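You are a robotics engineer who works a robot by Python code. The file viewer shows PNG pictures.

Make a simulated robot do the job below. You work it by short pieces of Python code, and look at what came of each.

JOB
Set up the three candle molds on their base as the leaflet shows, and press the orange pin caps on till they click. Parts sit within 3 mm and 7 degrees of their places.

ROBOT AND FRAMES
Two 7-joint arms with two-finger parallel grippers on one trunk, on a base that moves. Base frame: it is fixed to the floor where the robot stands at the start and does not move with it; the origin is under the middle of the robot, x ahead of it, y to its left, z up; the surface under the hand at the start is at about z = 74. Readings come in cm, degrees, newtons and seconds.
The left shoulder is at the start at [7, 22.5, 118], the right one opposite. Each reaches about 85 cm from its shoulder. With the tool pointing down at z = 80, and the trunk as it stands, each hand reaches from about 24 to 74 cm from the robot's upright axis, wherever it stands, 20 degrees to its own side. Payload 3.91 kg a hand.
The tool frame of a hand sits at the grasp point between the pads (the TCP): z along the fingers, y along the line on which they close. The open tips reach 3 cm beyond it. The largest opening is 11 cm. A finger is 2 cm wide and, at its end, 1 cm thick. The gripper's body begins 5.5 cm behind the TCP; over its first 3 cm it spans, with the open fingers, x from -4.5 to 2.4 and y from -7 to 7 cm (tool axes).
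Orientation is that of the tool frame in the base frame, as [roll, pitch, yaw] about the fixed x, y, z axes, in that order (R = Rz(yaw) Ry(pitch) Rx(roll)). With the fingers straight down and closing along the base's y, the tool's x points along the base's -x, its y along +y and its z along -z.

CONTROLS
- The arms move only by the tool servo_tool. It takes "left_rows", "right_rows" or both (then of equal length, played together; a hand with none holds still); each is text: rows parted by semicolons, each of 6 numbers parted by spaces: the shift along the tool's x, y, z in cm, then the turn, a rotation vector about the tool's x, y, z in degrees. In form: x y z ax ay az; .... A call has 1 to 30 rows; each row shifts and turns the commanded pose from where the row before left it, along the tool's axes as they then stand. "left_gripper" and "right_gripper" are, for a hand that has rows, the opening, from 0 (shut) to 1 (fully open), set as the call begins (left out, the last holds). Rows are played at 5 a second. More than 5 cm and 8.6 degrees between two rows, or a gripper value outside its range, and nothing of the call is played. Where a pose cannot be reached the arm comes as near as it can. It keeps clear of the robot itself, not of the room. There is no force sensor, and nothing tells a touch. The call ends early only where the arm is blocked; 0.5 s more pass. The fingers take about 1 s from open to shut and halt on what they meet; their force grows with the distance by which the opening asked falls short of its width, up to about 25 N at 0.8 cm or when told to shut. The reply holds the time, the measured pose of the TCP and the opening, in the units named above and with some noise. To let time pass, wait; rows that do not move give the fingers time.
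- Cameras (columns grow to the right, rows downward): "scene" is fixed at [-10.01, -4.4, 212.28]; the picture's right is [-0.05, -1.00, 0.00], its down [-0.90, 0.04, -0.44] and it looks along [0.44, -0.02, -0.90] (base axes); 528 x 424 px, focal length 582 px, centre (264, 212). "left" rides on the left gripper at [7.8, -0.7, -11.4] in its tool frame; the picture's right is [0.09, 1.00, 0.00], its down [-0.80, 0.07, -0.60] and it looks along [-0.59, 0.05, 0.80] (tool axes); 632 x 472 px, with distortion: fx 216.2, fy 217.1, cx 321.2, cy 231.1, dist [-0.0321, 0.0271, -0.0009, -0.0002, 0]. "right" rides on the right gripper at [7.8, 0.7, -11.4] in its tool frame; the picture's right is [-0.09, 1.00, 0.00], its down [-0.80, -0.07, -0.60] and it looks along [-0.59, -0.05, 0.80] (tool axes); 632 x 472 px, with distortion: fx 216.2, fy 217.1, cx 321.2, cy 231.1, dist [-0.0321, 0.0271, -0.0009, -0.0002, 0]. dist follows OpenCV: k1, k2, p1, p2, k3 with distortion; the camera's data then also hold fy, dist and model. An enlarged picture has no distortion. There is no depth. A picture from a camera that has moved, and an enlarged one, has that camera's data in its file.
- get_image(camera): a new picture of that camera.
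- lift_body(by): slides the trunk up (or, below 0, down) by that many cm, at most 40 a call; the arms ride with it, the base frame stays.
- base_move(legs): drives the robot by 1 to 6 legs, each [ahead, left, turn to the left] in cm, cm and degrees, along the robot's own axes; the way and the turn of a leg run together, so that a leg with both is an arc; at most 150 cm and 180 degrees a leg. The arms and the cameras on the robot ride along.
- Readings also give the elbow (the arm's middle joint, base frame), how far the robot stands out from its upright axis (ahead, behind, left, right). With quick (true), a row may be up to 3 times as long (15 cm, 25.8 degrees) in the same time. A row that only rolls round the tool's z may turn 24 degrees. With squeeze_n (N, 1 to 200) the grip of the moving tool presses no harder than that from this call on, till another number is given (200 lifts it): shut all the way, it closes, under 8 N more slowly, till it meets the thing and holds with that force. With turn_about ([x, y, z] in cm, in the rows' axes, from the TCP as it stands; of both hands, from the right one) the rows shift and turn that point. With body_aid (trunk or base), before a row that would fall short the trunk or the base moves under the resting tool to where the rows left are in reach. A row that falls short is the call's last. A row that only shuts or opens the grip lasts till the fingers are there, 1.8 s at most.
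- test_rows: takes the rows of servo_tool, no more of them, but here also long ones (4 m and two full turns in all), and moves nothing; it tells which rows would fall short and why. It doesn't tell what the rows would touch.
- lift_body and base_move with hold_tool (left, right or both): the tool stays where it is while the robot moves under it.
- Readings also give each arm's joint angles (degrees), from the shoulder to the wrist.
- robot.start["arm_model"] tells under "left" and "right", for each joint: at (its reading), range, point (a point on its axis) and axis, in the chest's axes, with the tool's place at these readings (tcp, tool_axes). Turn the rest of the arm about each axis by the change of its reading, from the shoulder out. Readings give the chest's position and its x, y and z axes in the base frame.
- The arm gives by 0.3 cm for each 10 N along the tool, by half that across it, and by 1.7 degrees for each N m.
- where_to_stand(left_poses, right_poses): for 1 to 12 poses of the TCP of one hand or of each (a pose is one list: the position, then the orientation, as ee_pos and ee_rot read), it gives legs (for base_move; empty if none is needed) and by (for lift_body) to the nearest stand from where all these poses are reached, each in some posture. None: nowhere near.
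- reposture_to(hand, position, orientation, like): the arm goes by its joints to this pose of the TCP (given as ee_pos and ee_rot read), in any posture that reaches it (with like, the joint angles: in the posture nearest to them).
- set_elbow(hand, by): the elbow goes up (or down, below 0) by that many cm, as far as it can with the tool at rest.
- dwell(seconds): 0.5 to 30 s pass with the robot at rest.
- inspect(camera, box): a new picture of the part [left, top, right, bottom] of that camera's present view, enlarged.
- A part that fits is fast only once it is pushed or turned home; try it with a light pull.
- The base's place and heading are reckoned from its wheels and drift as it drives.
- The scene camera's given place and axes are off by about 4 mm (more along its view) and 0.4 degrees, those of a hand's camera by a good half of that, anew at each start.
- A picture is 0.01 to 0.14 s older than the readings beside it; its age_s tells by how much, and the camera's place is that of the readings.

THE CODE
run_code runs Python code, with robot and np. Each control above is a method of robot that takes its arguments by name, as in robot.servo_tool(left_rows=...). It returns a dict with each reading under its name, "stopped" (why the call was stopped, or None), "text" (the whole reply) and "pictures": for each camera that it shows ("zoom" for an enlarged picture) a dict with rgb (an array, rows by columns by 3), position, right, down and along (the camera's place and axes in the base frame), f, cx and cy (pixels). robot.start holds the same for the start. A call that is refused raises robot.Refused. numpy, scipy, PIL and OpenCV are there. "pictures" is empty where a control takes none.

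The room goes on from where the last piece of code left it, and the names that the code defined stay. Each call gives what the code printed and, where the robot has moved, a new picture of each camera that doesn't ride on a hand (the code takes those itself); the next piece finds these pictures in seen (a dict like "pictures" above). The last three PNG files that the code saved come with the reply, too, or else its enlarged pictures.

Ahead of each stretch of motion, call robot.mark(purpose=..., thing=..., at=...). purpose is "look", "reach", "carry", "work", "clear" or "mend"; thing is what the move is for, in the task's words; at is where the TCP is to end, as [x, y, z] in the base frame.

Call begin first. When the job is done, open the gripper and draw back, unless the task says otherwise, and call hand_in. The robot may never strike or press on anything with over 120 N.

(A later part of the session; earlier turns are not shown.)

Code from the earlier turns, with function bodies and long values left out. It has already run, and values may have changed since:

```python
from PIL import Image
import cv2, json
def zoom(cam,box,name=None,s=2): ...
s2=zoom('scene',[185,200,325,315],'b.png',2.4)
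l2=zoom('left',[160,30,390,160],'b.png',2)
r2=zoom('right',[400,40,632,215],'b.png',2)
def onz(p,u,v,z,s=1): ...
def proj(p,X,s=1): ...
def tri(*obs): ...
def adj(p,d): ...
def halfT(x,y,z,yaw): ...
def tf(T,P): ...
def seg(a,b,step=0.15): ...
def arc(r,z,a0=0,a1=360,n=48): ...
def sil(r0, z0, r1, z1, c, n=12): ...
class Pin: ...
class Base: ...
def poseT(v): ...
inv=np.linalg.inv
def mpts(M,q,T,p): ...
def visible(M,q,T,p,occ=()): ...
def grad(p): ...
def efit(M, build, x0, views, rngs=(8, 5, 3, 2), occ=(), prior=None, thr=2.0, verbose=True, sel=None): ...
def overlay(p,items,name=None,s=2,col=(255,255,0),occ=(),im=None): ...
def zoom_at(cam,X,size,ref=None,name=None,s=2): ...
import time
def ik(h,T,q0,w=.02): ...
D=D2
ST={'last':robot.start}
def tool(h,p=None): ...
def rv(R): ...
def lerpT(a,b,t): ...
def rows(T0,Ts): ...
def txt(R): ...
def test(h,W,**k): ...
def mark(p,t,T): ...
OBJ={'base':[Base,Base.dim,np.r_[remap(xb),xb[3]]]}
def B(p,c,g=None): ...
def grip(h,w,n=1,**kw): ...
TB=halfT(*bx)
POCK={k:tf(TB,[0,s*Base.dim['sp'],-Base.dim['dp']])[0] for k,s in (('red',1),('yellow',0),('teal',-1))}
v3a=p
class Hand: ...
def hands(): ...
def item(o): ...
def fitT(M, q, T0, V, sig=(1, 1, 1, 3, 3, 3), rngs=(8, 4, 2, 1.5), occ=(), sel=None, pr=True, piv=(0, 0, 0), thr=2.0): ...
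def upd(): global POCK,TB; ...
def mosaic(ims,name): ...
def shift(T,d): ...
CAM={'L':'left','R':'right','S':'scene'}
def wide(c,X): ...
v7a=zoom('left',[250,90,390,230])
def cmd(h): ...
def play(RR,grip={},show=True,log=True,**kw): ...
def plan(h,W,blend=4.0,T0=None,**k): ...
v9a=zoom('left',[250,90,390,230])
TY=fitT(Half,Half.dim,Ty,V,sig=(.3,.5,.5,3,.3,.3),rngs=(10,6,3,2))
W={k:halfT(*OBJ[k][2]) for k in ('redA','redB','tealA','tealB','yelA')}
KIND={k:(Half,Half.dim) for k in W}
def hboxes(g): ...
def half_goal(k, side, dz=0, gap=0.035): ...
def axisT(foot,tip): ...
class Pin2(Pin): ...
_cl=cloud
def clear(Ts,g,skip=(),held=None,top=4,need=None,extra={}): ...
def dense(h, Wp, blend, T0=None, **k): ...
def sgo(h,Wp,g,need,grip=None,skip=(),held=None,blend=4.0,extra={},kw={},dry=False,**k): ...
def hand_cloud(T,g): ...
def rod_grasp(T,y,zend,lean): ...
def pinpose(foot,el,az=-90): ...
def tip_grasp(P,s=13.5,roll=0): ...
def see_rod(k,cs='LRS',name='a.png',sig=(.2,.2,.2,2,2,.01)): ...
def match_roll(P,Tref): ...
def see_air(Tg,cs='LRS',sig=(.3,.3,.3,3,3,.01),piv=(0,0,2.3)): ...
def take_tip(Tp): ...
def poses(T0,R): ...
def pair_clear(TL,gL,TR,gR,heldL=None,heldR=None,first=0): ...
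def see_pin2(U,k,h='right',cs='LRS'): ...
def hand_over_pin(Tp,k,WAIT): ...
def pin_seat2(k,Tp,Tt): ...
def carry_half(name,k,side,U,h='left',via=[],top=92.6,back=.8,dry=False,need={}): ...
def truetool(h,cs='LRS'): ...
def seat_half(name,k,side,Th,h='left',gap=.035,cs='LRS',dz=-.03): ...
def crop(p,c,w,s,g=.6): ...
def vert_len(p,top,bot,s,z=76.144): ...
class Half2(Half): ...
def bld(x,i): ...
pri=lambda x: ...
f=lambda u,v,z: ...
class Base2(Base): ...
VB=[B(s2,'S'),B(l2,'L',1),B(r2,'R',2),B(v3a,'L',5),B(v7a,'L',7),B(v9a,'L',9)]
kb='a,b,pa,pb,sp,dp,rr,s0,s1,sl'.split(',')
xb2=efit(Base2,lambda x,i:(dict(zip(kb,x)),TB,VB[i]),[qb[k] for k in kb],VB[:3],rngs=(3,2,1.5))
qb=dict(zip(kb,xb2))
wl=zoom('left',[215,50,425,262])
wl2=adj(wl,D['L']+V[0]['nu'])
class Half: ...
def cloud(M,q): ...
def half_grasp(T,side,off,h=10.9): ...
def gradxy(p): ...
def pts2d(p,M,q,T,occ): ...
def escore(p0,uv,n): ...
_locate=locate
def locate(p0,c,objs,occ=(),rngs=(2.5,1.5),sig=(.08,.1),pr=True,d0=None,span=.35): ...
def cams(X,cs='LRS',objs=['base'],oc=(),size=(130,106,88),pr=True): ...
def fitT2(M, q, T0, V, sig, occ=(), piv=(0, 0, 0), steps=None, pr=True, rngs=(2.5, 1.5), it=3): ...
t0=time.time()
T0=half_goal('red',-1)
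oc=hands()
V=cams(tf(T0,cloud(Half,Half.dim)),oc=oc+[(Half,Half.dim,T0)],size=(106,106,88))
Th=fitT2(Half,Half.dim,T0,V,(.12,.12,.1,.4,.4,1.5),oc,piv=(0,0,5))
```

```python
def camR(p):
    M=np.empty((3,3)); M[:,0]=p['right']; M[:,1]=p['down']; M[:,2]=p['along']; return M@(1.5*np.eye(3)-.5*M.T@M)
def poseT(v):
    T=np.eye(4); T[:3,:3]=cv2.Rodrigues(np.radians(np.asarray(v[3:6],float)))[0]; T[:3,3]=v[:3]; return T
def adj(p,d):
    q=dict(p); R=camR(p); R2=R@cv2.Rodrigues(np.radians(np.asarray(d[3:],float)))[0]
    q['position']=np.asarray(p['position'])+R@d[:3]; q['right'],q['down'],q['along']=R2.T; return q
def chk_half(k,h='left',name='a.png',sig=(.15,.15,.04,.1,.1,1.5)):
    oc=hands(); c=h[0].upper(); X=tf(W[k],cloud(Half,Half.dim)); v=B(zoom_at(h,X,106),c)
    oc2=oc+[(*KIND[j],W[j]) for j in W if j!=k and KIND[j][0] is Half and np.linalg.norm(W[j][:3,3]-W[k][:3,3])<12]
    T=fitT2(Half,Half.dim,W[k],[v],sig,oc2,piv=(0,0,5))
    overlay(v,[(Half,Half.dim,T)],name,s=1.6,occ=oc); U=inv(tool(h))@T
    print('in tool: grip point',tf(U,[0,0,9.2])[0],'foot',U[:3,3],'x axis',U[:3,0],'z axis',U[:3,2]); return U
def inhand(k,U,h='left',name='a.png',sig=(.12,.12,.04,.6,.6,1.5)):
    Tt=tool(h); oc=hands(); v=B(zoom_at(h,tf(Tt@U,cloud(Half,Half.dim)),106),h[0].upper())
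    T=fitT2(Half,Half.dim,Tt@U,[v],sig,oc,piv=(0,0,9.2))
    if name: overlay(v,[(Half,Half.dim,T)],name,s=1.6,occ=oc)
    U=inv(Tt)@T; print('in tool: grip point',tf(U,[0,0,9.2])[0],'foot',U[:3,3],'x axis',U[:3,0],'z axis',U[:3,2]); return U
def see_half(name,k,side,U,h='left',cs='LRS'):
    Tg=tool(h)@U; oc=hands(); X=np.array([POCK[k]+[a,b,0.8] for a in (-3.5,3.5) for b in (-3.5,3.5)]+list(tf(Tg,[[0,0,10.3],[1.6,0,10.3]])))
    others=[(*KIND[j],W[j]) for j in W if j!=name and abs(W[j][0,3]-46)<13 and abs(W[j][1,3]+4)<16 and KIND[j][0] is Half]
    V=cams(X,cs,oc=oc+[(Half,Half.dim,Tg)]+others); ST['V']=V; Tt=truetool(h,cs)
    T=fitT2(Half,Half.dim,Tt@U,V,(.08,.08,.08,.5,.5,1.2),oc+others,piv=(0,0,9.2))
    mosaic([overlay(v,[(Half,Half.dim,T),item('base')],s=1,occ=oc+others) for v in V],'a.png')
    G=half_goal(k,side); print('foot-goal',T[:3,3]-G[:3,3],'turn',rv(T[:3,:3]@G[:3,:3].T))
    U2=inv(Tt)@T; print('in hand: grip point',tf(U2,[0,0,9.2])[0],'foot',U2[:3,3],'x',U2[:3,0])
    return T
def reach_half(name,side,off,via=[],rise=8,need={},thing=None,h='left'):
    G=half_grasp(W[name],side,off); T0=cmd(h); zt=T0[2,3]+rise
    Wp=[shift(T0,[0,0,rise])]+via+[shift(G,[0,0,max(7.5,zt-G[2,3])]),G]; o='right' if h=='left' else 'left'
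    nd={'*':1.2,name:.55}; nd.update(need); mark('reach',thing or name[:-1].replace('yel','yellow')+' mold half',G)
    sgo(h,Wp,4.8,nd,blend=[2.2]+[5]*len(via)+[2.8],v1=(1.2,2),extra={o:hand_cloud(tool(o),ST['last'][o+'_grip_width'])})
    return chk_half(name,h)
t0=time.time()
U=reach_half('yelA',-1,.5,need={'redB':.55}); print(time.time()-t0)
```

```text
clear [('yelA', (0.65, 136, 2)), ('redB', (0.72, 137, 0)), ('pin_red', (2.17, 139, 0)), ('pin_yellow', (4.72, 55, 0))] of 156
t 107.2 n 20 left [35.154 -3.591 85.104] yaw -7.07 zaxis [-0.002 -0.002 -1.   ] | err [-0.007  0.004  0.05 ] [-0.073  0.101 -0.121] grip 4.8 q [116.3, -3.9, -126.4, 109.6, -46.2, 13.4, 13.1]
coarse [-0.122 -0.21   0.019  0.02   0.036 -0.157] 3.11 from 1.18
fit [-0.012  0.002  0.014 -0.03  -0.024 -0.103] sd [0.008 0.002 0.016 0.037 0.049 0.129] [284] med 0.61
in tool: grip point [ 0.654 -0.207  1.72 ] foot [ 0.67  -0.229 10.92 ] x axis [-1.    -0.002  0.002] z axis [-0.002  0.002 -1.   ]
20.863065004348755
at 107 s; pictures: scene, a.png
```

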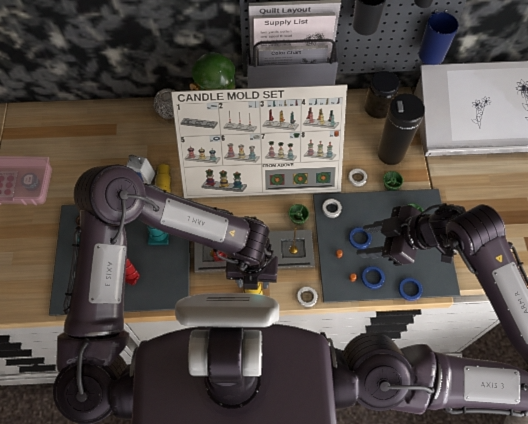

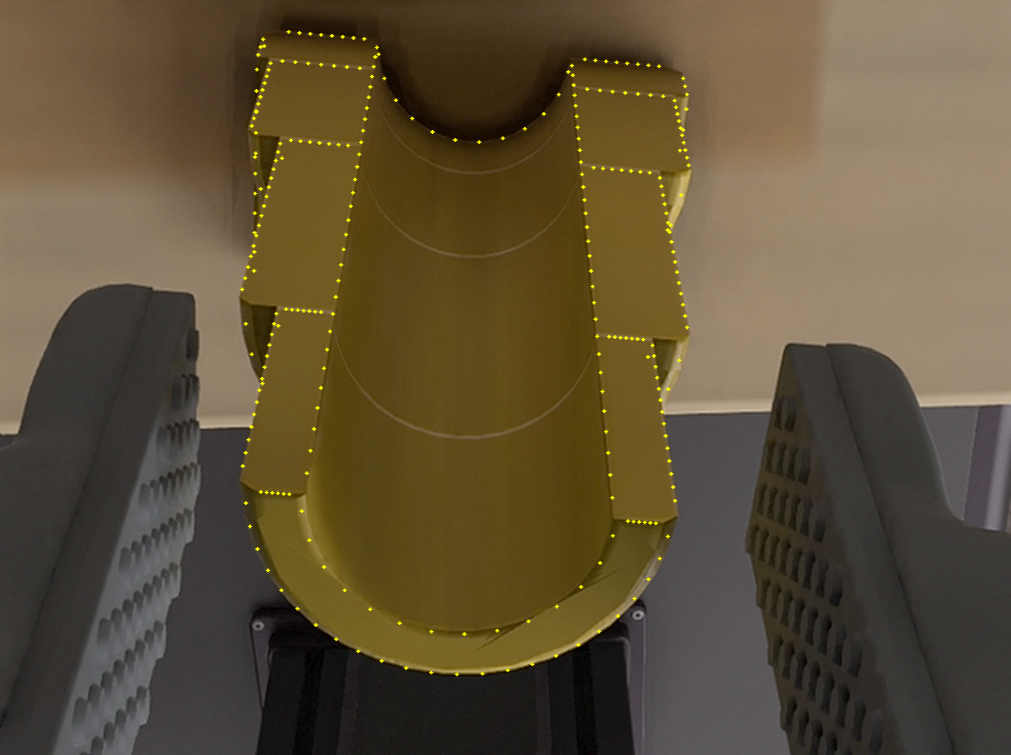

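```python
def centre_grip(name,U,h='left',x=None,tol=.07):
    g=tf(U,[0,0,9.2])[0]; d=np.zeros(6); d[1]=g[1]
    if x is not None: d[0]=g[0]-x
    if abs(d).max()>tol: play({h:[d]},log=False); U=inv(poseT(d))@U
    grip(h,0); U=U.copy(); U[1,3]-=tf(U,[0,0,9.2])[0][1]
    return inhand(name,U,h,name='b.png')
U=centre_grip('yelA',U)
carry_half('yelA','yellow',-1,U)
Th=see_half('yelA','yellow',-1,U)
```

```text
t 107.7 n 1 left [35.166 -3.338 85.092] yaw -6.98 zaxis [-0.002 -0.002 -1.   ] | err [-0.02   0.052  0.038] [-0.098  0.087 -0.033] grip 4.8 q [116.4, -3.6, -126.5, 109.9, -46.1, 13.1, 13.0]
t 108.7 n 1 left [35.    -3.399 85.278] yaw -7.05 zaxis [-0.005  0.002 -1.   ] | err [-0.186 -0.009  0.224] [ 0.155  0.269 -0.101] grip 3.19 q [116.4, -3.7, -126.4, 109.7, -46.3, 13.5, 13.0]
coarse [-0.033 -0.002  0.005 -0.057  0.083  0.184] 3.2 from 2.68
fit [-0.008 -0.006  0.008  0.06   0.04   0.081] sd [0.013 0.004 0.019 0.043 0.061 0.126] [251] med 0.58
in tool: grip point [ 0.695 -0.008  1.708] foot [ 0.731 -0.029 10.908] x axis [-1.     0.002  0.004] z axis [-0.004  0.002 -1.   ]
clear [('base', (0.54, 172, 'held')), ('pin_yellow', (1.12, 172, 'held')), ('pin_teal', (6.09, 172, 'held')), ('redB', (7.01, 172, 'held'))] of 198
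t 114.4 n 26 left [46.287 -4.918 87.599] yaw 89.83 zaxis [-0.002  0.004 -1.   ] | err [ 0.068 -0.025  0.005] [0.438 0.225 0.016] grip 3.19 q [107.5, -1.4, -119.4, 85.6, -61.4, 19.6, 87.3]
loc L [ 0.01  -0.111  0.058 -0.024 -0.011  0.   ] 436 med 0.25 inl 0.94
loc R [-0.034  0.033 -0.06   0.032 -0.164 -0.099] 672 med 0.25 inl 0.97
coarse [ 0.048  0.013 -0.12  -0.093 -0.073 -0.216] 3.25 from 2.9
fit [ 0.009 -0.001 -0.007  0.091  0.087  0.153] sd [0.006 0.005 0.006 0.054 0.054 0.141] [253, 201, 106] med 0.5
foot-goal [0.033 0.055 1.114] turn [ 0.437  0.24  -0.06 ]
in hand: grip point [0.638 0.003 1.834] foot [ 0.677 -0.018 11.034] x [-1.     0.001  0.004]
at 114 s; pictures: scene, b.png, a.png
```

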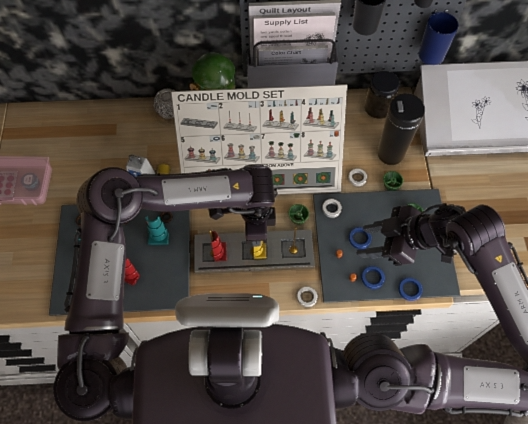

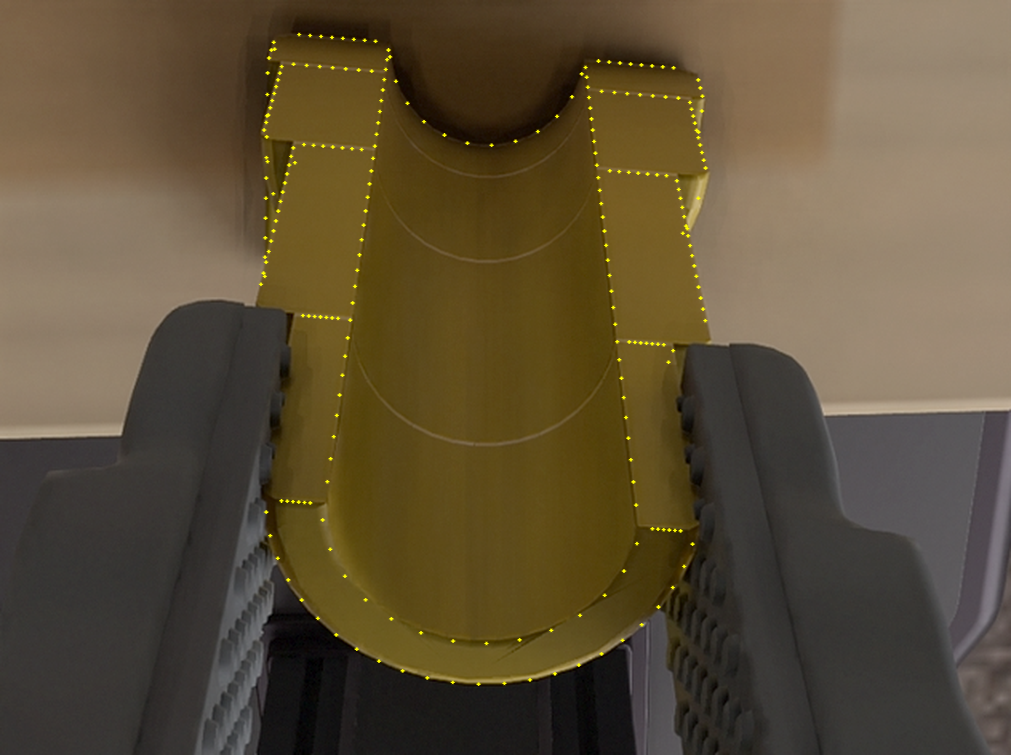

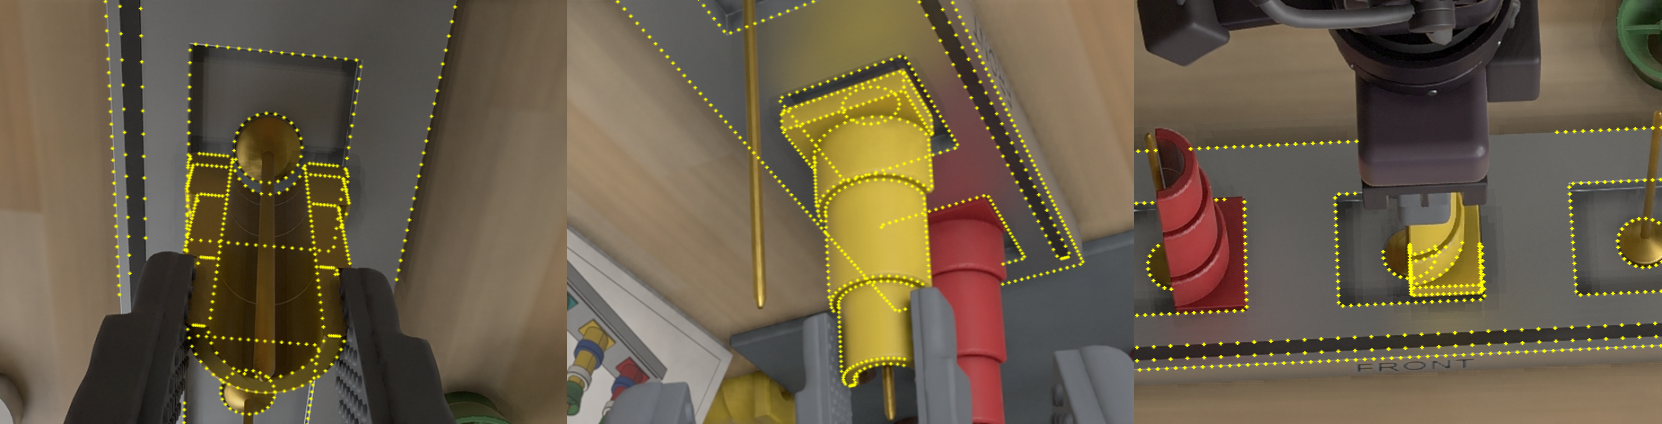

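```python
def seat_half(name,k,side,Th,h='left',gap=.045,cs='LRS',dz=-.02):
    Tt=truetool(h,cs); U=inv(Tt)@Th; z0=Th[2,3]-POCK[k][2]; Gs=[half_goal(k,side,z,gap)@inv(U) for z in (min(z0,.98),.65,.3,.08,dz)]
    mark('carry',k+' mold half',Gs[-1]); play({h:rows(Tt,[lerpT(Tt,Gs[0],.6)]+Gs)},log=False)
    return see_half(name,k,side,U,h,cs),U
Th,U=seat_half('yelA','yellow',-1,Th)
```

```text
t 115.9 n 6 left [46.117 -4.94  86.29 ] yaw 89.79 zaxis [ 0.004 -0.006 -1.   ] | err [-0.028 -0.058 -0.176] [ 0.314  0.133 -0.086] grip 3.19 q [106.7, -1.6, -120.6, 85.8, -59.5, 18.4, 87.9]
loc L [ 0.124 -0.018 -0.117  0.005  0.068  0.018] 434 med 0.29 inl 0.94
loc R [-0.031  0.048 -0.066  0.035 -0.163 -0.091] 685 med 0.25 inl 0.96
coarse [-0.008 -0.018  0.042  0.12   0.037  0.287] 3.07 from 2.95
fit [-0.008  0.007  0.006  0.022 -0.063 -0.144] sd [0.006 0.005 0.006 0.057 0.054 0.14 ] [254, 200, 78] med 0.47
foot-goal [ 0.083 -0.01   0.038] turn [-0.115 -0.306  0.074]
in hand: grip point [ 0.654 -0.007  1.786] foot [ 0.689 -0.005 10.986] x [-1.     0.004  0.004]
at 116 s; pictures: scene, a.png
```

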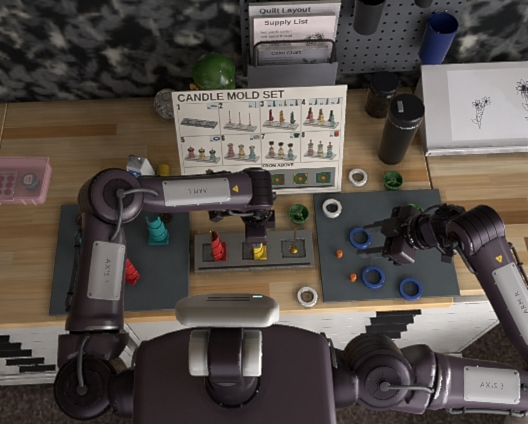

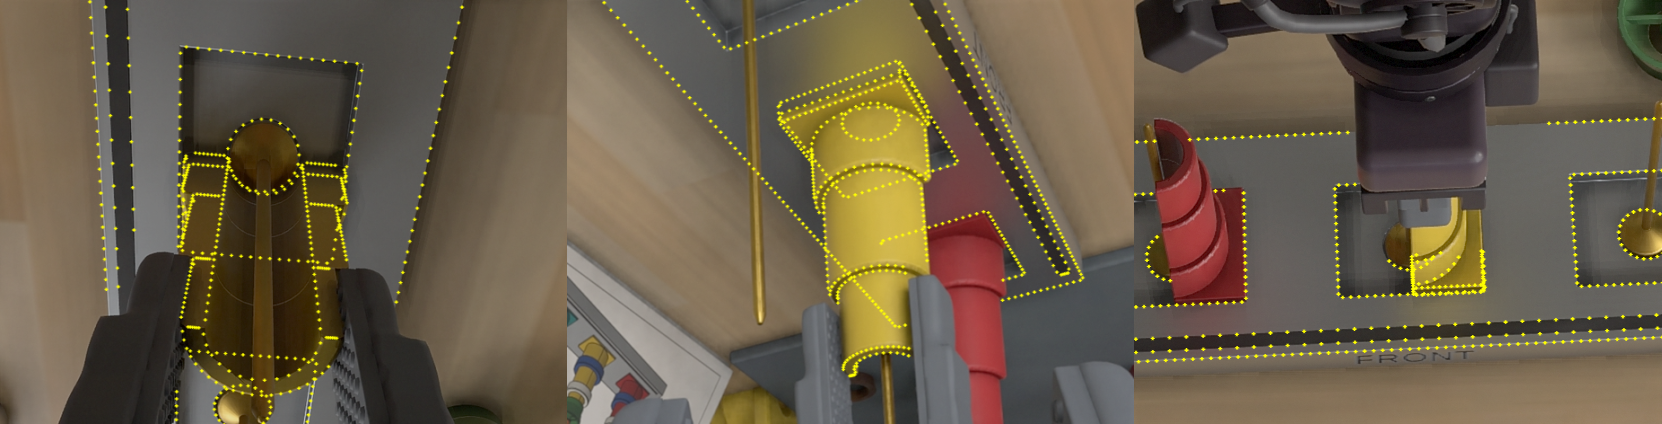

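```python
def release_half(name,k,side,Th,h='left',cs='LRS',op=4.8):
    mark('clear',k+' mold half',tool(h)); grip(h,op)
    oc=hands(); others=[(*KIND[j],W[j]) for j in W if j!=name and abs(W[j][0,3]-46)<13 and abs(W[j][1,3]+4)<16 and KIND[j][0] is Half]
    V=cams(tf(Th,cloud(Half,Half.dim)),cs,oc=oc+[(Half,Half.dim,Th)]+others,pr=False); ST['V']=V
    T=fitT2(Half,Half.dim,Th,V,(.06,.06,.06,.4,.4,1.),oc+others,piv=(0,0,3),pr=False); G=half_goal(k,side,0,0)
    print('placed',name,T[:3,3]-G[:3,3],'turn',rv(T[:3,:3]@G[:3,:3].T)); W[name]=T; return T
release_half('yelA','yellow',-1,Th)
U=reach_half('tealA',-1,.5,rise=8.5,need={'yelA':.55})
```

```text
t 116.7 n 1 left [46.136 -4.94  86.312] yaw 89.79 zaxis [ 0.003 -0.005 -1.   ] | err [-0.01  -0.058 -0.154] [ 0.367  0.187 -0.093] grip 4.79 q [106.7, -1.6, -120.6, 85.7, -59.6, 18.5, 87.8]
placed yelA [ 0.089 -0.042  0.026] turn [-0.163 -0.114  0.186]
clear [('yelA', (0.64, 0, 0)), ('tealA', (0.65, 129, 0)), ('pin_yellow', (2.3, 0, 1)), ('pin_red', (3.5, 47, 2))] of 148
t 120.9 n 19 left [51.911 20.321 85.714] yaw -0.59 zaxis [-0.003 -0.003 -1.   ] | err [ 0.03   0.211 -0.051] [-0.131  0.155 -0.08 ] grip 4.79 q [107.5, 33.6, -127.2, 91.9, -62.2, 13.7, -33.7]
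coarse [-0.13  -0.132  0.005 -0.02  -0.013 -1.305] 2.93 from 1.26
fit [ 0.003 -0.    -0.003 -0.059 -0.018  0.004] sd [0.008 0.003 0.016 0.038 0.051 0.124] [277] med 0.47
in tool: grip point [0.607 0.078 1.63 ] foot [ 0.627  0.04  10.83 ] x axis [-1.    -0.021  0.002] z axis [-0.002  0.004 -1.   ]
at 121 s; pictures: scene, a.png
```

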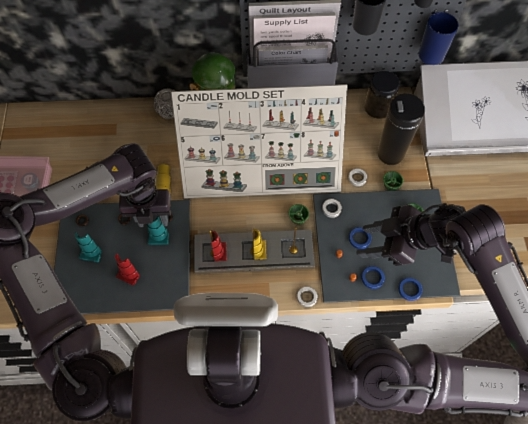

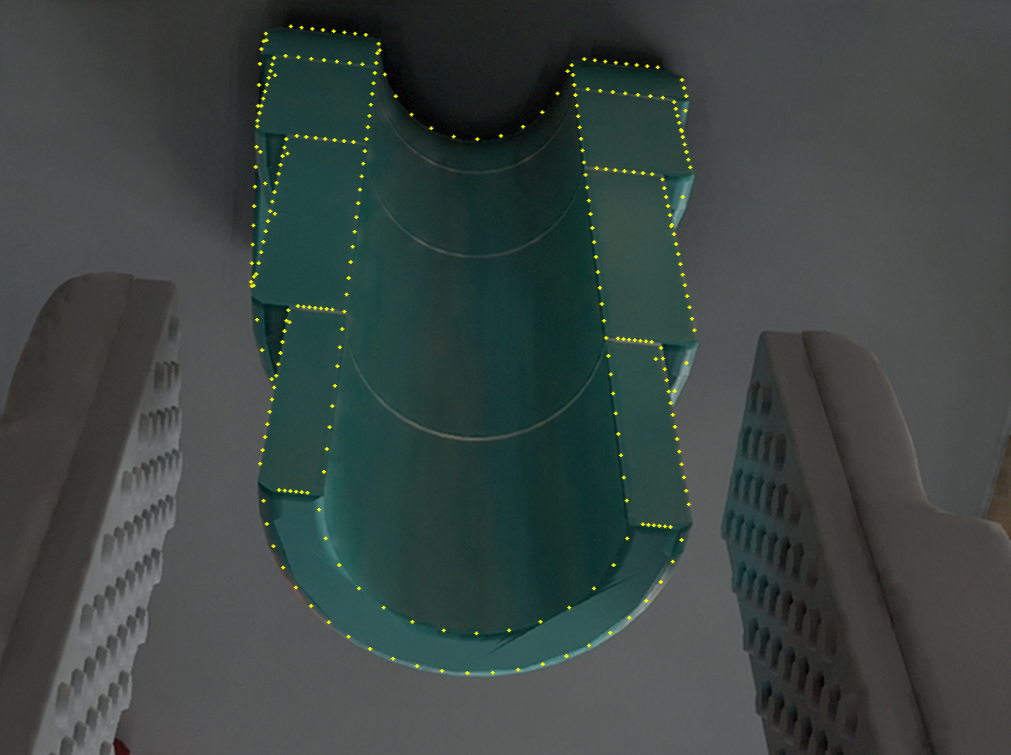

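```python
U=centre_grip('tealA',U,tol=.1)
T0=cmd('left'); Hh=half_goal('teal',-1)@inv(U)
test('left',[shift(T0,[0,0,17.7]),shift(Hh,[0,-.8,17.3]),Hh])
carry_half('tealA','teal',-1,U,dry=True)
```

```text
t 122.1 n 1 left [51.712 20.114 85.697] yaw -0.60 zaxis [ 0.002  0.    -1.   ] | err [-0.169  0.005 -0.068] [ 0.038 -0.101 -0.082] grip 3.18 q [107.5, 33.7, -127.2, 92.2, -62.1, 13.2, -33.5]
coarse [-0.007 -0.004  0.037  0.121  0.068  0.353] 2.87 from 2.76
fit [ 0.    -0.004  0.013  0.038  0.061 -0.064] sd [0.013 0.005 0.02  0.048 0.061 0.129] [237] med 0.41
in tool: grip point [ 0.613 -0.007  1.58 ] foot [ 0.654 -0.019 10.78 ] x axis [-1.    -0.016  0.004] z axis [-0.004  0.001 -1.   ]
left hand would fall short: row 2, 3 (row 2: the arm would meet the robot's body; short by 1.1 cm and 3.0 degrees; another posture of the arm reaches the last pose; with body_aid the robot looks for a place from which the rows are in reach)
clear [('base', (0.54, 166, 'held')), ('pin_teal', (1.12, 166, 'held')), ('pin_red', (4.16, 76, 'held')), ('pin_yellow', (4.18, 98, 'held'))] of 191
at 122 s; pictures: scene, b.png
```

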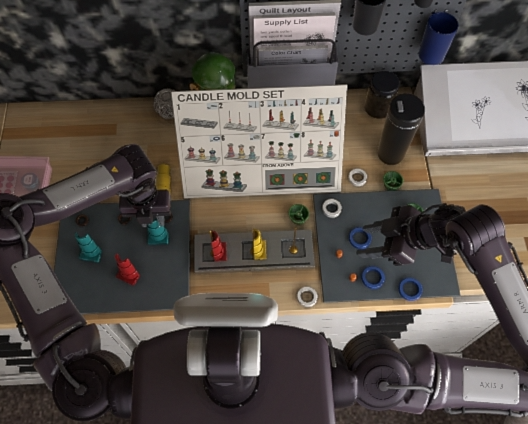

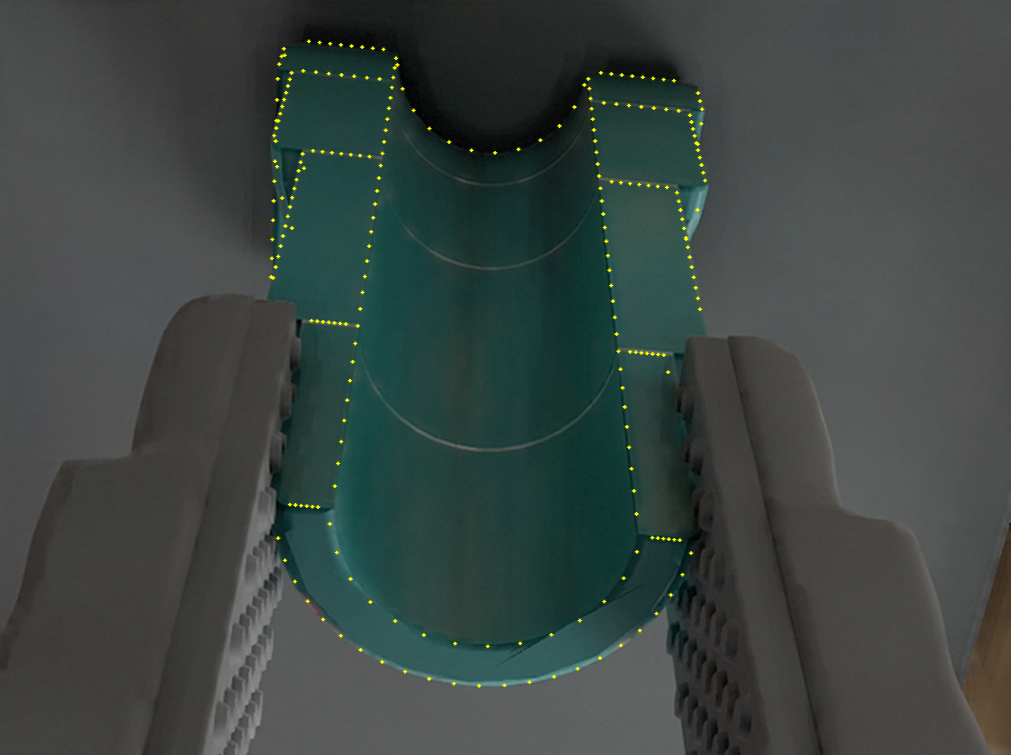

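```python
def hp(x,y,z,hd): return halfT(x,y,z,hd)@inv(U)
opts={'behind':[hp(52.4,20.3,80.5,178.2),hp(55,10,81,200),hp(54,-17,81,270),hp(46.2,-17,79.5,270),half_goal('teal',-1,1.35)@inv(U),Hh],
      'behind_high':[hp(52.4,20.3,91,178.2),hp(50,-15.5,91.5,270),hp(46.2,-15.5,88,270),Hh],
      'over91':[hp(52.4,20.3,91,178.2),hp(46.2,-15,90.8,270),Hh]}
for k,Wp in opts.items(): print(k); test('left',Wp)
print(ST['last']['text'])
```

```text
behind
left hand would fall short: row 3, 4 (row 3: the arm would meet the robot's body; short by 6.7 cm and 18.0 degrees; another posture of the arm reaches the last pose; with body_aid the robot looks for a place from which the rows are in reach)
behind_high
left hand would fall short: row 2, 3 (row 2: the arm would meet the robot's body; short by 3.4 cm and 8.0 degrees; another posture of the arm reaches the last pose; with body_aid the robot looks for a place from which the rows are in reach)
over91
left hand would fall short: row 2 (row 2: the arm would meet the robot's body; short by 1.1 cm and 3.0 degrees; another posture of the arm reaches the last pose; with body_aid the robot looks for a place from which the rows are in reach)
time_s: 122.1
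left_ee_pos: [51.95, 20.34, 85.77]
left_ee_rot: [-179.9, -0.1, -0.6]
left_grip_width: 3.18
left_joint angles: [107.5, 33.7, -127.2, 92.2, -62.1, 13.2, -33.5]
left_elbow: [32.22, 38.08, 124.75]
right_ee_pos: [37.11, -29.02, 100.97]
right_ee_rot: [-179.7, 40.1, -109.8]
right_grip_width: 4.78
right_joint angles: [123.4, 103.4, -109.5, 127.6, -73.2, 28.6, 53.9]
right_elbow: [3.34, -52.02, 114.4]
left joints allow a turn about the tool's z of: [140.0, -210.0]
trunk travel left (down, up): [-67.5, 26.5]
robot x, y, heading: [0.18, 0.05, -0.1]
stands out: [62.1, 26.5, 45.8, 58.9]
chest position: [0.41, -0.05, 118.07]
chest axes: [[1.0, 0.0, -0.0034], [0.0, 1.0, 0.0008], [0.0034, -0.0008, 1.0]]
at 122 s; pictures: scene
```

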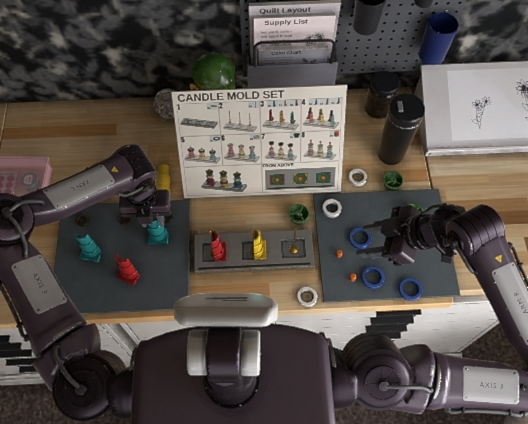

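```python
opts={'front':[hp(52.4,20.3,80,178.2),hp(41,15,81,215),hp(38.5,-6,81,270),hp(39.5,-16.2,80.5,270),hp(46.2,-15.8,79,270),half_goal('teal',-1,1.35)@inv(U),Hh,shift(Hh,[0,0,7]),shift(Hh,[-3,8,9])],
      'front2':[hp(52.4,20.3,80,178.2),hp(41,15,81,215),hp(38.5,-6,81,270),hp(39.5,-15.5,80.5,270),hp(46.2,-15.2,78,270),half_goal('teal',-1,1.35)@inv(U),Hh]}
for k,Wp in opts.items(): print(k); test('left',Wp)
q=np.array(ST['last']['left_joint angles'])
for T in opts['front']: q,e=ik('left',T,q); print(np.round(q),round(e,2))
```

```text
front
left hand would fall short: row 5 (row 5: the arm would meet the robot's body; short by 2.2 cm and 0.0 degrees; another posture of the arm reaches the last pose; with body_aid the robot looks for a place from which the rows are in reach)
front2
every row is in reach
[ 112.   35. -124.   93.  -68.   17.  -35.] 0.0
[ 115.   38. -119.  119.  -70.   11.   24.] 0.0
[ 107.    1. -107.   99.  -71.   15.   99.] 0.0
[ 106.  -19. -109.   75.  -70.   21.   96.] 0.0
[ 103.  -23. -114.   57.  -71.   25.   83.] 0.0
[  99.  -20. -114.   60.  -70.   21.   83.] 0.0
[  97.  -20. -114.   59.  -70.   19.   81.] 0.0
[ 107.  -19. -112.   63.  -72.   26.   84.] 0.0
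[ 114.   -1. -110.   90.  -69.   24.   92.] 0.0
at 122 s; pictures: scene
```

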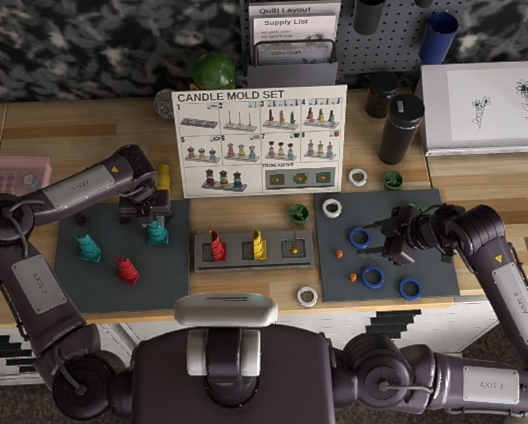

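```python
c=POCK['teal']
def sp(r,th,z): return hp(c[0]+r*np.cos(np.radians(th)),c[1]+r*np.sin(np.radians(th)),z,th)
T0=cmd('left'); H=half_goal('teal',-1,1.35)@inv(U)
Wp=[shift(T0,[0,0,4.8]),hp(40.5,14,80.5,180),hp(39.3,-12.5,80,196),sp(2.8,215,79.6),sp(1.1,240,79.0),sp(.25,264,78.2),H]
bl=[2.5,6,3.5,5,5,2]; kk=dict(v=3.8,acc=1.0,v0=(1.2,.6),v1=(1.3,1.5))
held=tf(U,cloud(Half,Half.dim))
clear(dense('left',Wp,bl,**kk),3.2,skip=['tealA'],held=held,need={'*':1.5,'base':.4,'pin_teal':.85},extra={'right':hand_cloud(tool('right'),4.8)},top=6)
R=plan('left',Wp,blend=bl,**kk); print(len(R)); tx=robot.test_rows(left_rows=txt(R[:30]))['text']; print(tx)
assert 'every row is in reach' in tx and len(R)<=30
mark('carry','teal mold half',H); play({'left':R})
Th=see_half('tealA','teal',-1,U)
```

```text
clear [('base', (0.54, 187, 'held')), ('pin_teal', (1.11, 210, 'held')), ('redB', (3.8, 50, 'held')), ('yelA', (4.04, 75, 'held')), ('right', (4.26, 116, 4)), ('pin_red', (5.2, 194, 0))] of 212
25
every row is in reach
t 127.7 n 25 left [ 46.328 -14.883  87.384] yaw 91.07 zaxis [-0.001 -0.001 -1.   ] | err [ 0.085 -0.058 -0.084] [0.21  0.102 0.16 ] grip 3.18 q [95.9, -17.9, -108.4, 59.7, -74.9, 15.0, 79.8]
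loc L [-0.024 -0.055 -0.031  0.002 -0.067  0.03 ] 373 med 0.25 inl 0.94
loc R [ 0.02   0.06  -0.135 -0.032 -0.014  0.006] 633 med 0.25 inl 0.93
coarse [ 0.049  0.01  -0.088 -0.13  -0.128  0.497] 3.13 from 2.83
fit [-0.009  0.008 -0.006 -0.057  0.009  0.117] sd [0.006 0.005 0.006 0.057 0.055 0.141] [244, 213, 86] med 0.66
foot-goal [ 0.012 -0.024  1.158] turn [0.096 0.341 0.743]
in hand: grip point [0.574 0.01  1.674] foot [ 0.596 -0.032 10.874] x [-1.    -0.005  0.002]
at 128 s; pictures: scene, a.png
```

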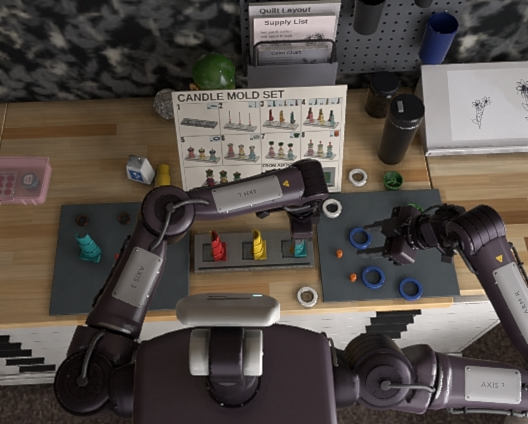

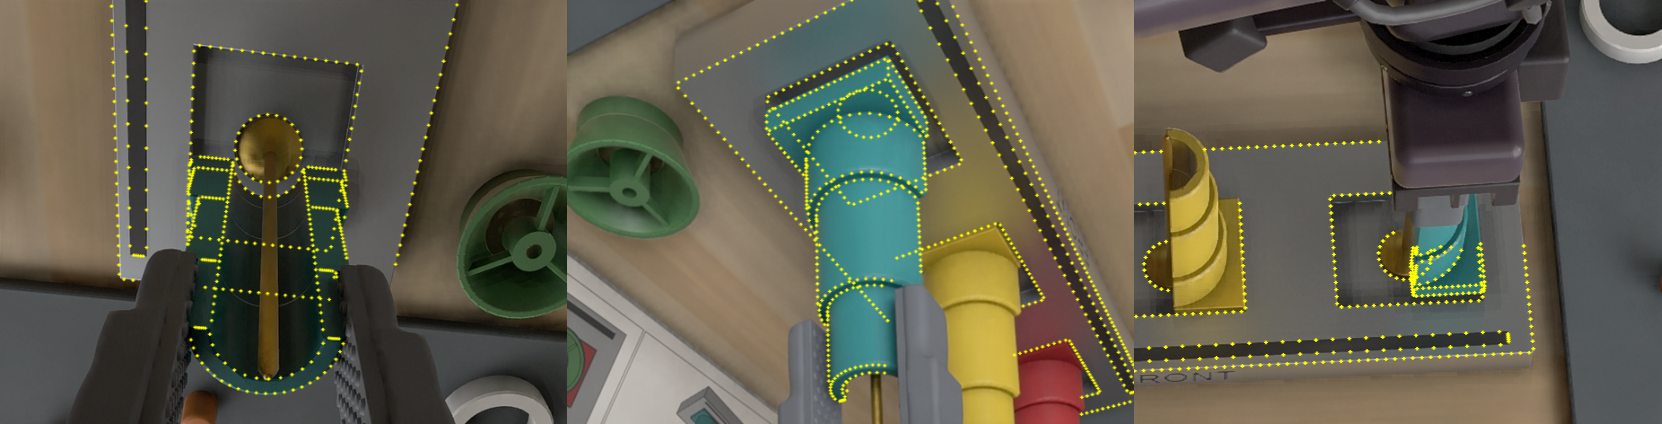

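```python
Th,U=seat_half('tealA','teal',-1,Th)
```

```text
t 129.1 n 6 left [ 46.286 -14.867  86.228] yaw 90.09 zaxis [ 0.004  0.002 -1.   ] | err [ 0.125 -0.071 -0.063] [ 0.454  0.182 -0.072] grip 3.18 q [94.7, -18.4, -109.5, 59.0, -73.9, 14.3, 78.9]
loc L [-0.041 -0.023 -0.009 -0.003 -0.053  0.001] 359 med 0.25 inl 0.93
loc R [ 0.058  0.071 -0.039 -0.01  -0.031 -0.017] 591 med 0.24 inl 0.98
coarse [-0.038 -0.011  0.042  0.334 -0.21   0.122] 2.92 from 2.82
fit [-0.004  0.008 -0.001 -0.141 -0.001 -0.16 ] sd [0.006 0.005 0.006 0.054 0.056 0.141] [253, 195, 84] med 0.52
foot-goal [ 0.048 -0.014  0.045] turn [ 0.028 -0.106 -0.239]
in hand: grip point [0.615 0.008 1.633] foot [ 0.603 -0.004 10.833] x [-1.    -0.006 -0.001]
at 129 s; pictures: scene, a.png
```

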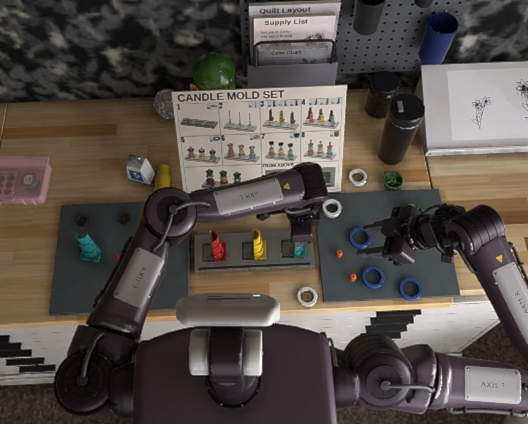

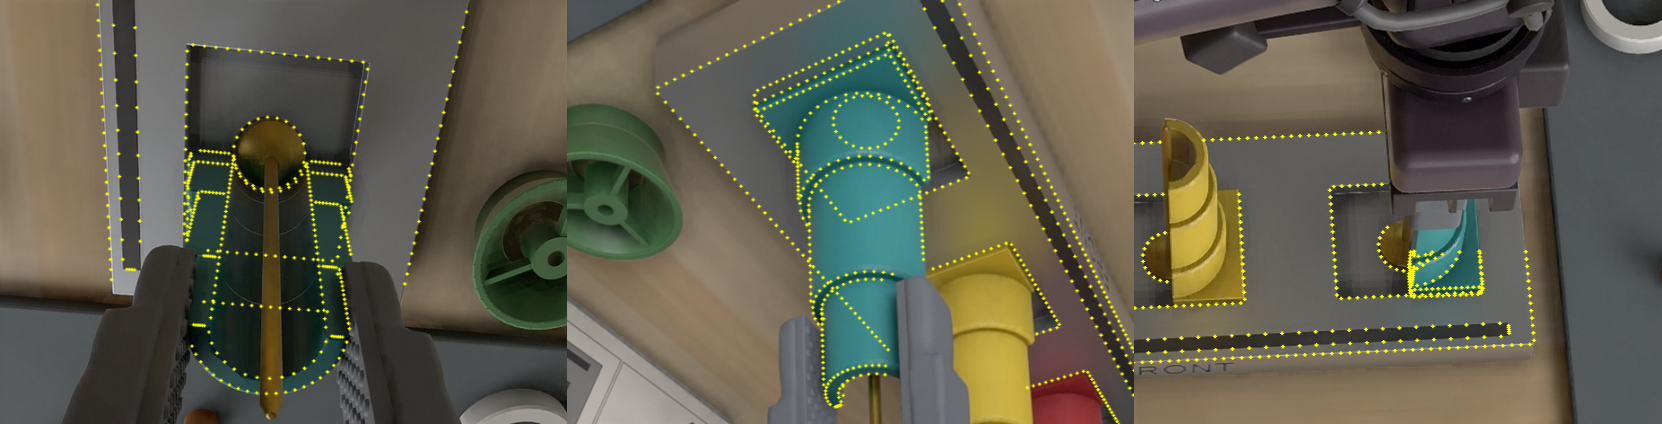

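```python
release_half('tealA','teal',-1,Th)
def reach_half2(name,side,off,lift,need={},h='left',zt=95):
    G=half_grasp(W[name],side,off); T0=cmd(h); A1=shift(T0,lift); o='right' if h=='left' else 'left'
    Wp=[A1,shift(G,[0,0,zt-G[2,3]]),G]; nd={'*':1.2,name:.55}; nd.update(need); kk=dict(blend=[2.2,3],v1=(1.2,2))
    R=plan(h,Wp,**kk); tx=robot.test_rows(**{h+'_rows':txt(R[:30])})['text']; assert 'every row' in tx,tx
    mark('reach',name[:-1].replace('yel','yellow')+' mold half',G)
    sgo(h,Wp,4.8,nd,extra={o:hand_cloud(tool(o),ST['last'][o+'_grip_width'])},**kk)
    return chk_half(name,h)
U=reach_half2('redA',1,1.12,[0,2.5,8.5],need={'tealA':.55})
```

```text
t 130.1 n 1 left [ 46.224 -14.873  86.172] yaw 90.16 zaxis [ 0.007 -0.002 -1.   ] | err [ 0.063 -0.076 -0.119] [ 0.22 -0.01 -0.  ] grip 4.78 q [94.7, -18.0, -109.3, 59.7, -73.7, 13.8, 79.2]
placed tealA [ 0.061 -0.071 -0.012] turn [-0.102 -0.083 -0.193]
clear [('redA', (0.66, 123, 2)), ('tealA', (0.68, 0, 0)), ('pin_teal', (2.32, 0, 1)), ('pin_red', (3.44, 53, 0))] of 141
t 134.0 n 18 left [41.545 27.216 85.74 ] yaw 152.12 zaxis [-0.005  0.004 -1.   ] | err [ 0.095 -0.104 -0.03 ] [ 0.26   0.261 -0.005] grip 4.78 q [112.5, 57.2, -129.6, 115.1, -66.8, 2.3, 116.3]
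coarse [ 0.065  0.113  0.012 -0.013 -0.042  0.468] 3.04 from 1.93
fit [ 0.008  0.002  0.034  0.083  0.01  -0.019] sd [0.008 0.003 0.02  0.045 0.058 0.162] [309] med 0.5
in tool: grip point [-0.913 -0.059  1.607] foot [-0.969 -0.085 10.807] x axis [ 1.    -0.008  0.006] z axis [ 0.006  0.003 -1.   ]
at 134 s; pictures: scene, a.png
```

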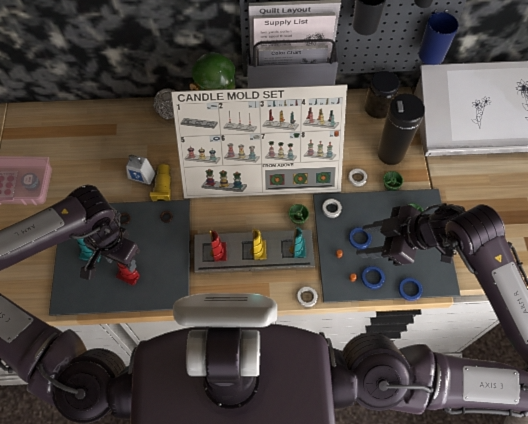

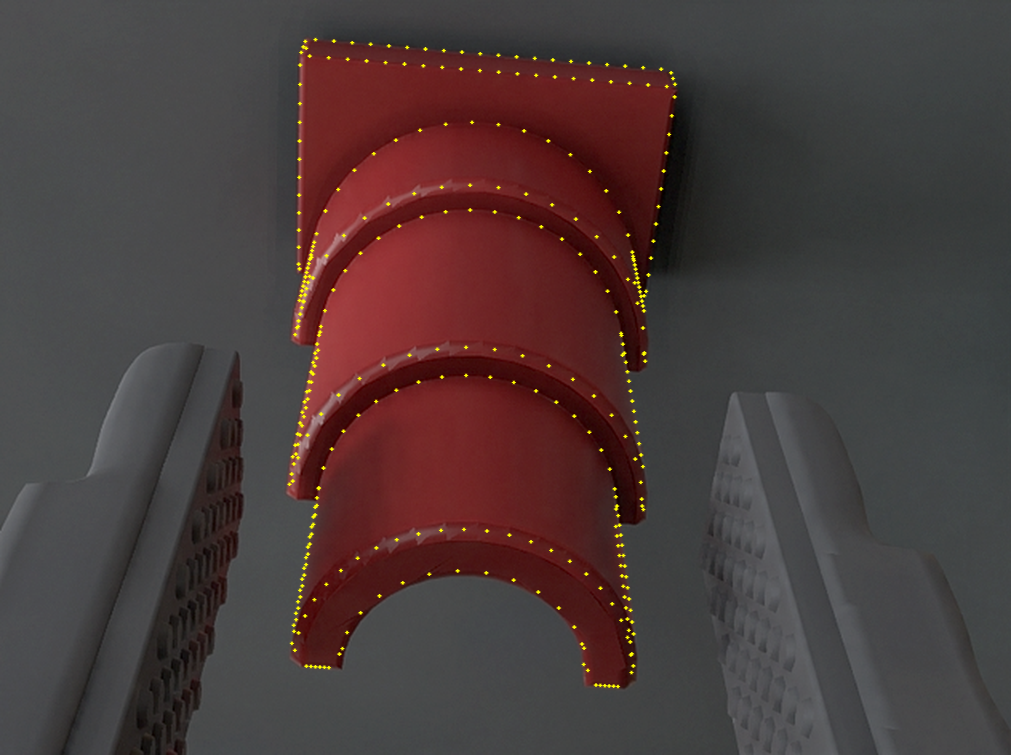

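```python
U=centre_grip('redA',U,x=-1.09)
```

```text
t 134.5 n 1 left [41.35  27.509 85.71 ] yaw 152.14 zaxis [-0.003  0.006 -1.   ] | err [ 0.084  0.159 -0.06 ] [0.363 0.139 0.016] grip 4.78 q [112.5, 57.7, -129.7, 115.5, -66.8, 2.1, 116.3]
t 135.8 n 1 left [41.328 27.402 85.698] yaw 152.09 zaxis [-0.005  0.006 -1.   ] | err [ 0.062  0.052 -0.072] [ 0.359  0.236 -0.034] grip 3.03 q [112.6, 57.7, -129.6, 115.4, -66.9, 2.3, 116.2]
coarse [-0.041 -0.02   0.004  0.168 -0.085 -0.215] 3.11 from 2.8
fit [ 0.014 -0.005  0.017  0.094  0.093 -0.211] sd [0.016 0.007 0.028 0.061 0.082 0.171] [230] med 0.43
in tool: grip point [-1.117  0.026  1.586] foot [-1.174 -0.042 10.786] x axis [ 1.    -0.001  0.006] z axis [ 0.006  0.007 -1.   ]
at 136 s; pictures: scene, b.png
```

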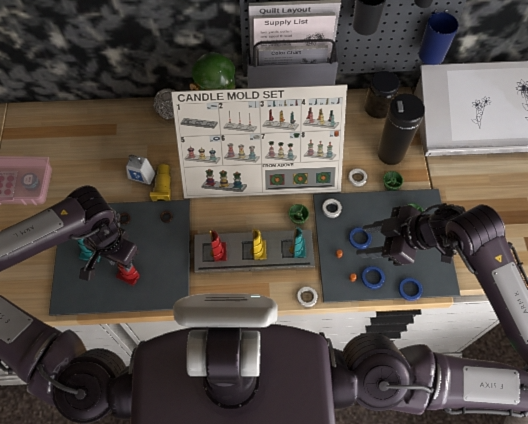

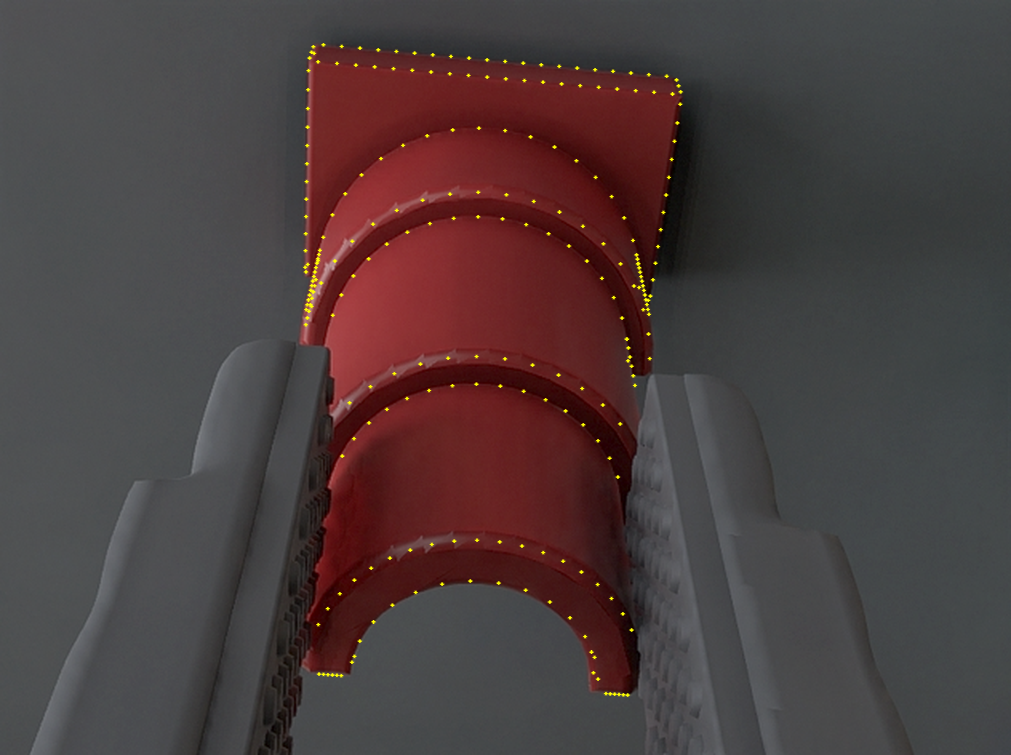

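```python
def hp(x,y,z,hd): return halfT(x,y,z,hd)@inv(U)
c=POCK['red']; T0=cmd('left'); H=half_goal('red',1,1.35,.3)@inv(U)
Wp=[shift(T0,[0,0,4.5]),hp(c[0],c[1]+3,79.5,92),hp(c[0],c[1]+.5,78.8,90),H]
mark('carry','red mold half',H)
sgo('left',Wp,3.1,{'*':1.5,'base':.4,'redB':.25,'pin_red':.9},skip=['redA'],held=tf(U,cloud(Half,Half.dim)),blend=[2.5,3,1.5],v=3.6,acc=1.0,v0=(1.2,.6),v1=(1.0,3))
Th=see_half('redA','red',1,U)
```

```text
clear [('redB', (0.34, 82, 'held')), ('base', (0.55, 82, 'held')), ('pin_red', (1.11, 82, 'held')), ('tealB', (6.25, 83, 'held'))] of 98
t 139.4 n 16 left [46.332  7.104 87.531] yaw 89.99 zaxis [ 0.007  0.011 -1.   ] | err [ 0.133 -0.121  0.041] [ 0.27  -0.003  0.069] grip 3.03 q [108.4, 19.7, -120.7, 100.6, -63.4, 12.1, 79.1]
loc L [-0.04  -0.098 -0.045  0.067 -0.048  0.006] 230 med 0.27 inl 0.89
loc R [ 0.019  0.041 -0.106 -0.028 -0.011 -0.017] 468 med 0.25 inl 0.95
coarse [-0.019  0.002 -0.093  0.271  0.123 -0.061] 3.07 from 2.86
fit [-0.016  0.001 -0.023 -0.013 -0.102  0.138] sd [0.007 0.006 0.009 0.058 0.058 0.148] [232, 154, 80] med 0.51
foot-goal [0.024 0.269 1.242] turn [0.308 0.312 0.125]
in hand: grip point [-1.152  0.022  1.702] foot [-1.213 -0.088 10.901] x [ 1.    -0.002  0.007]
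at 139 s; pictures: scene, a.png
```

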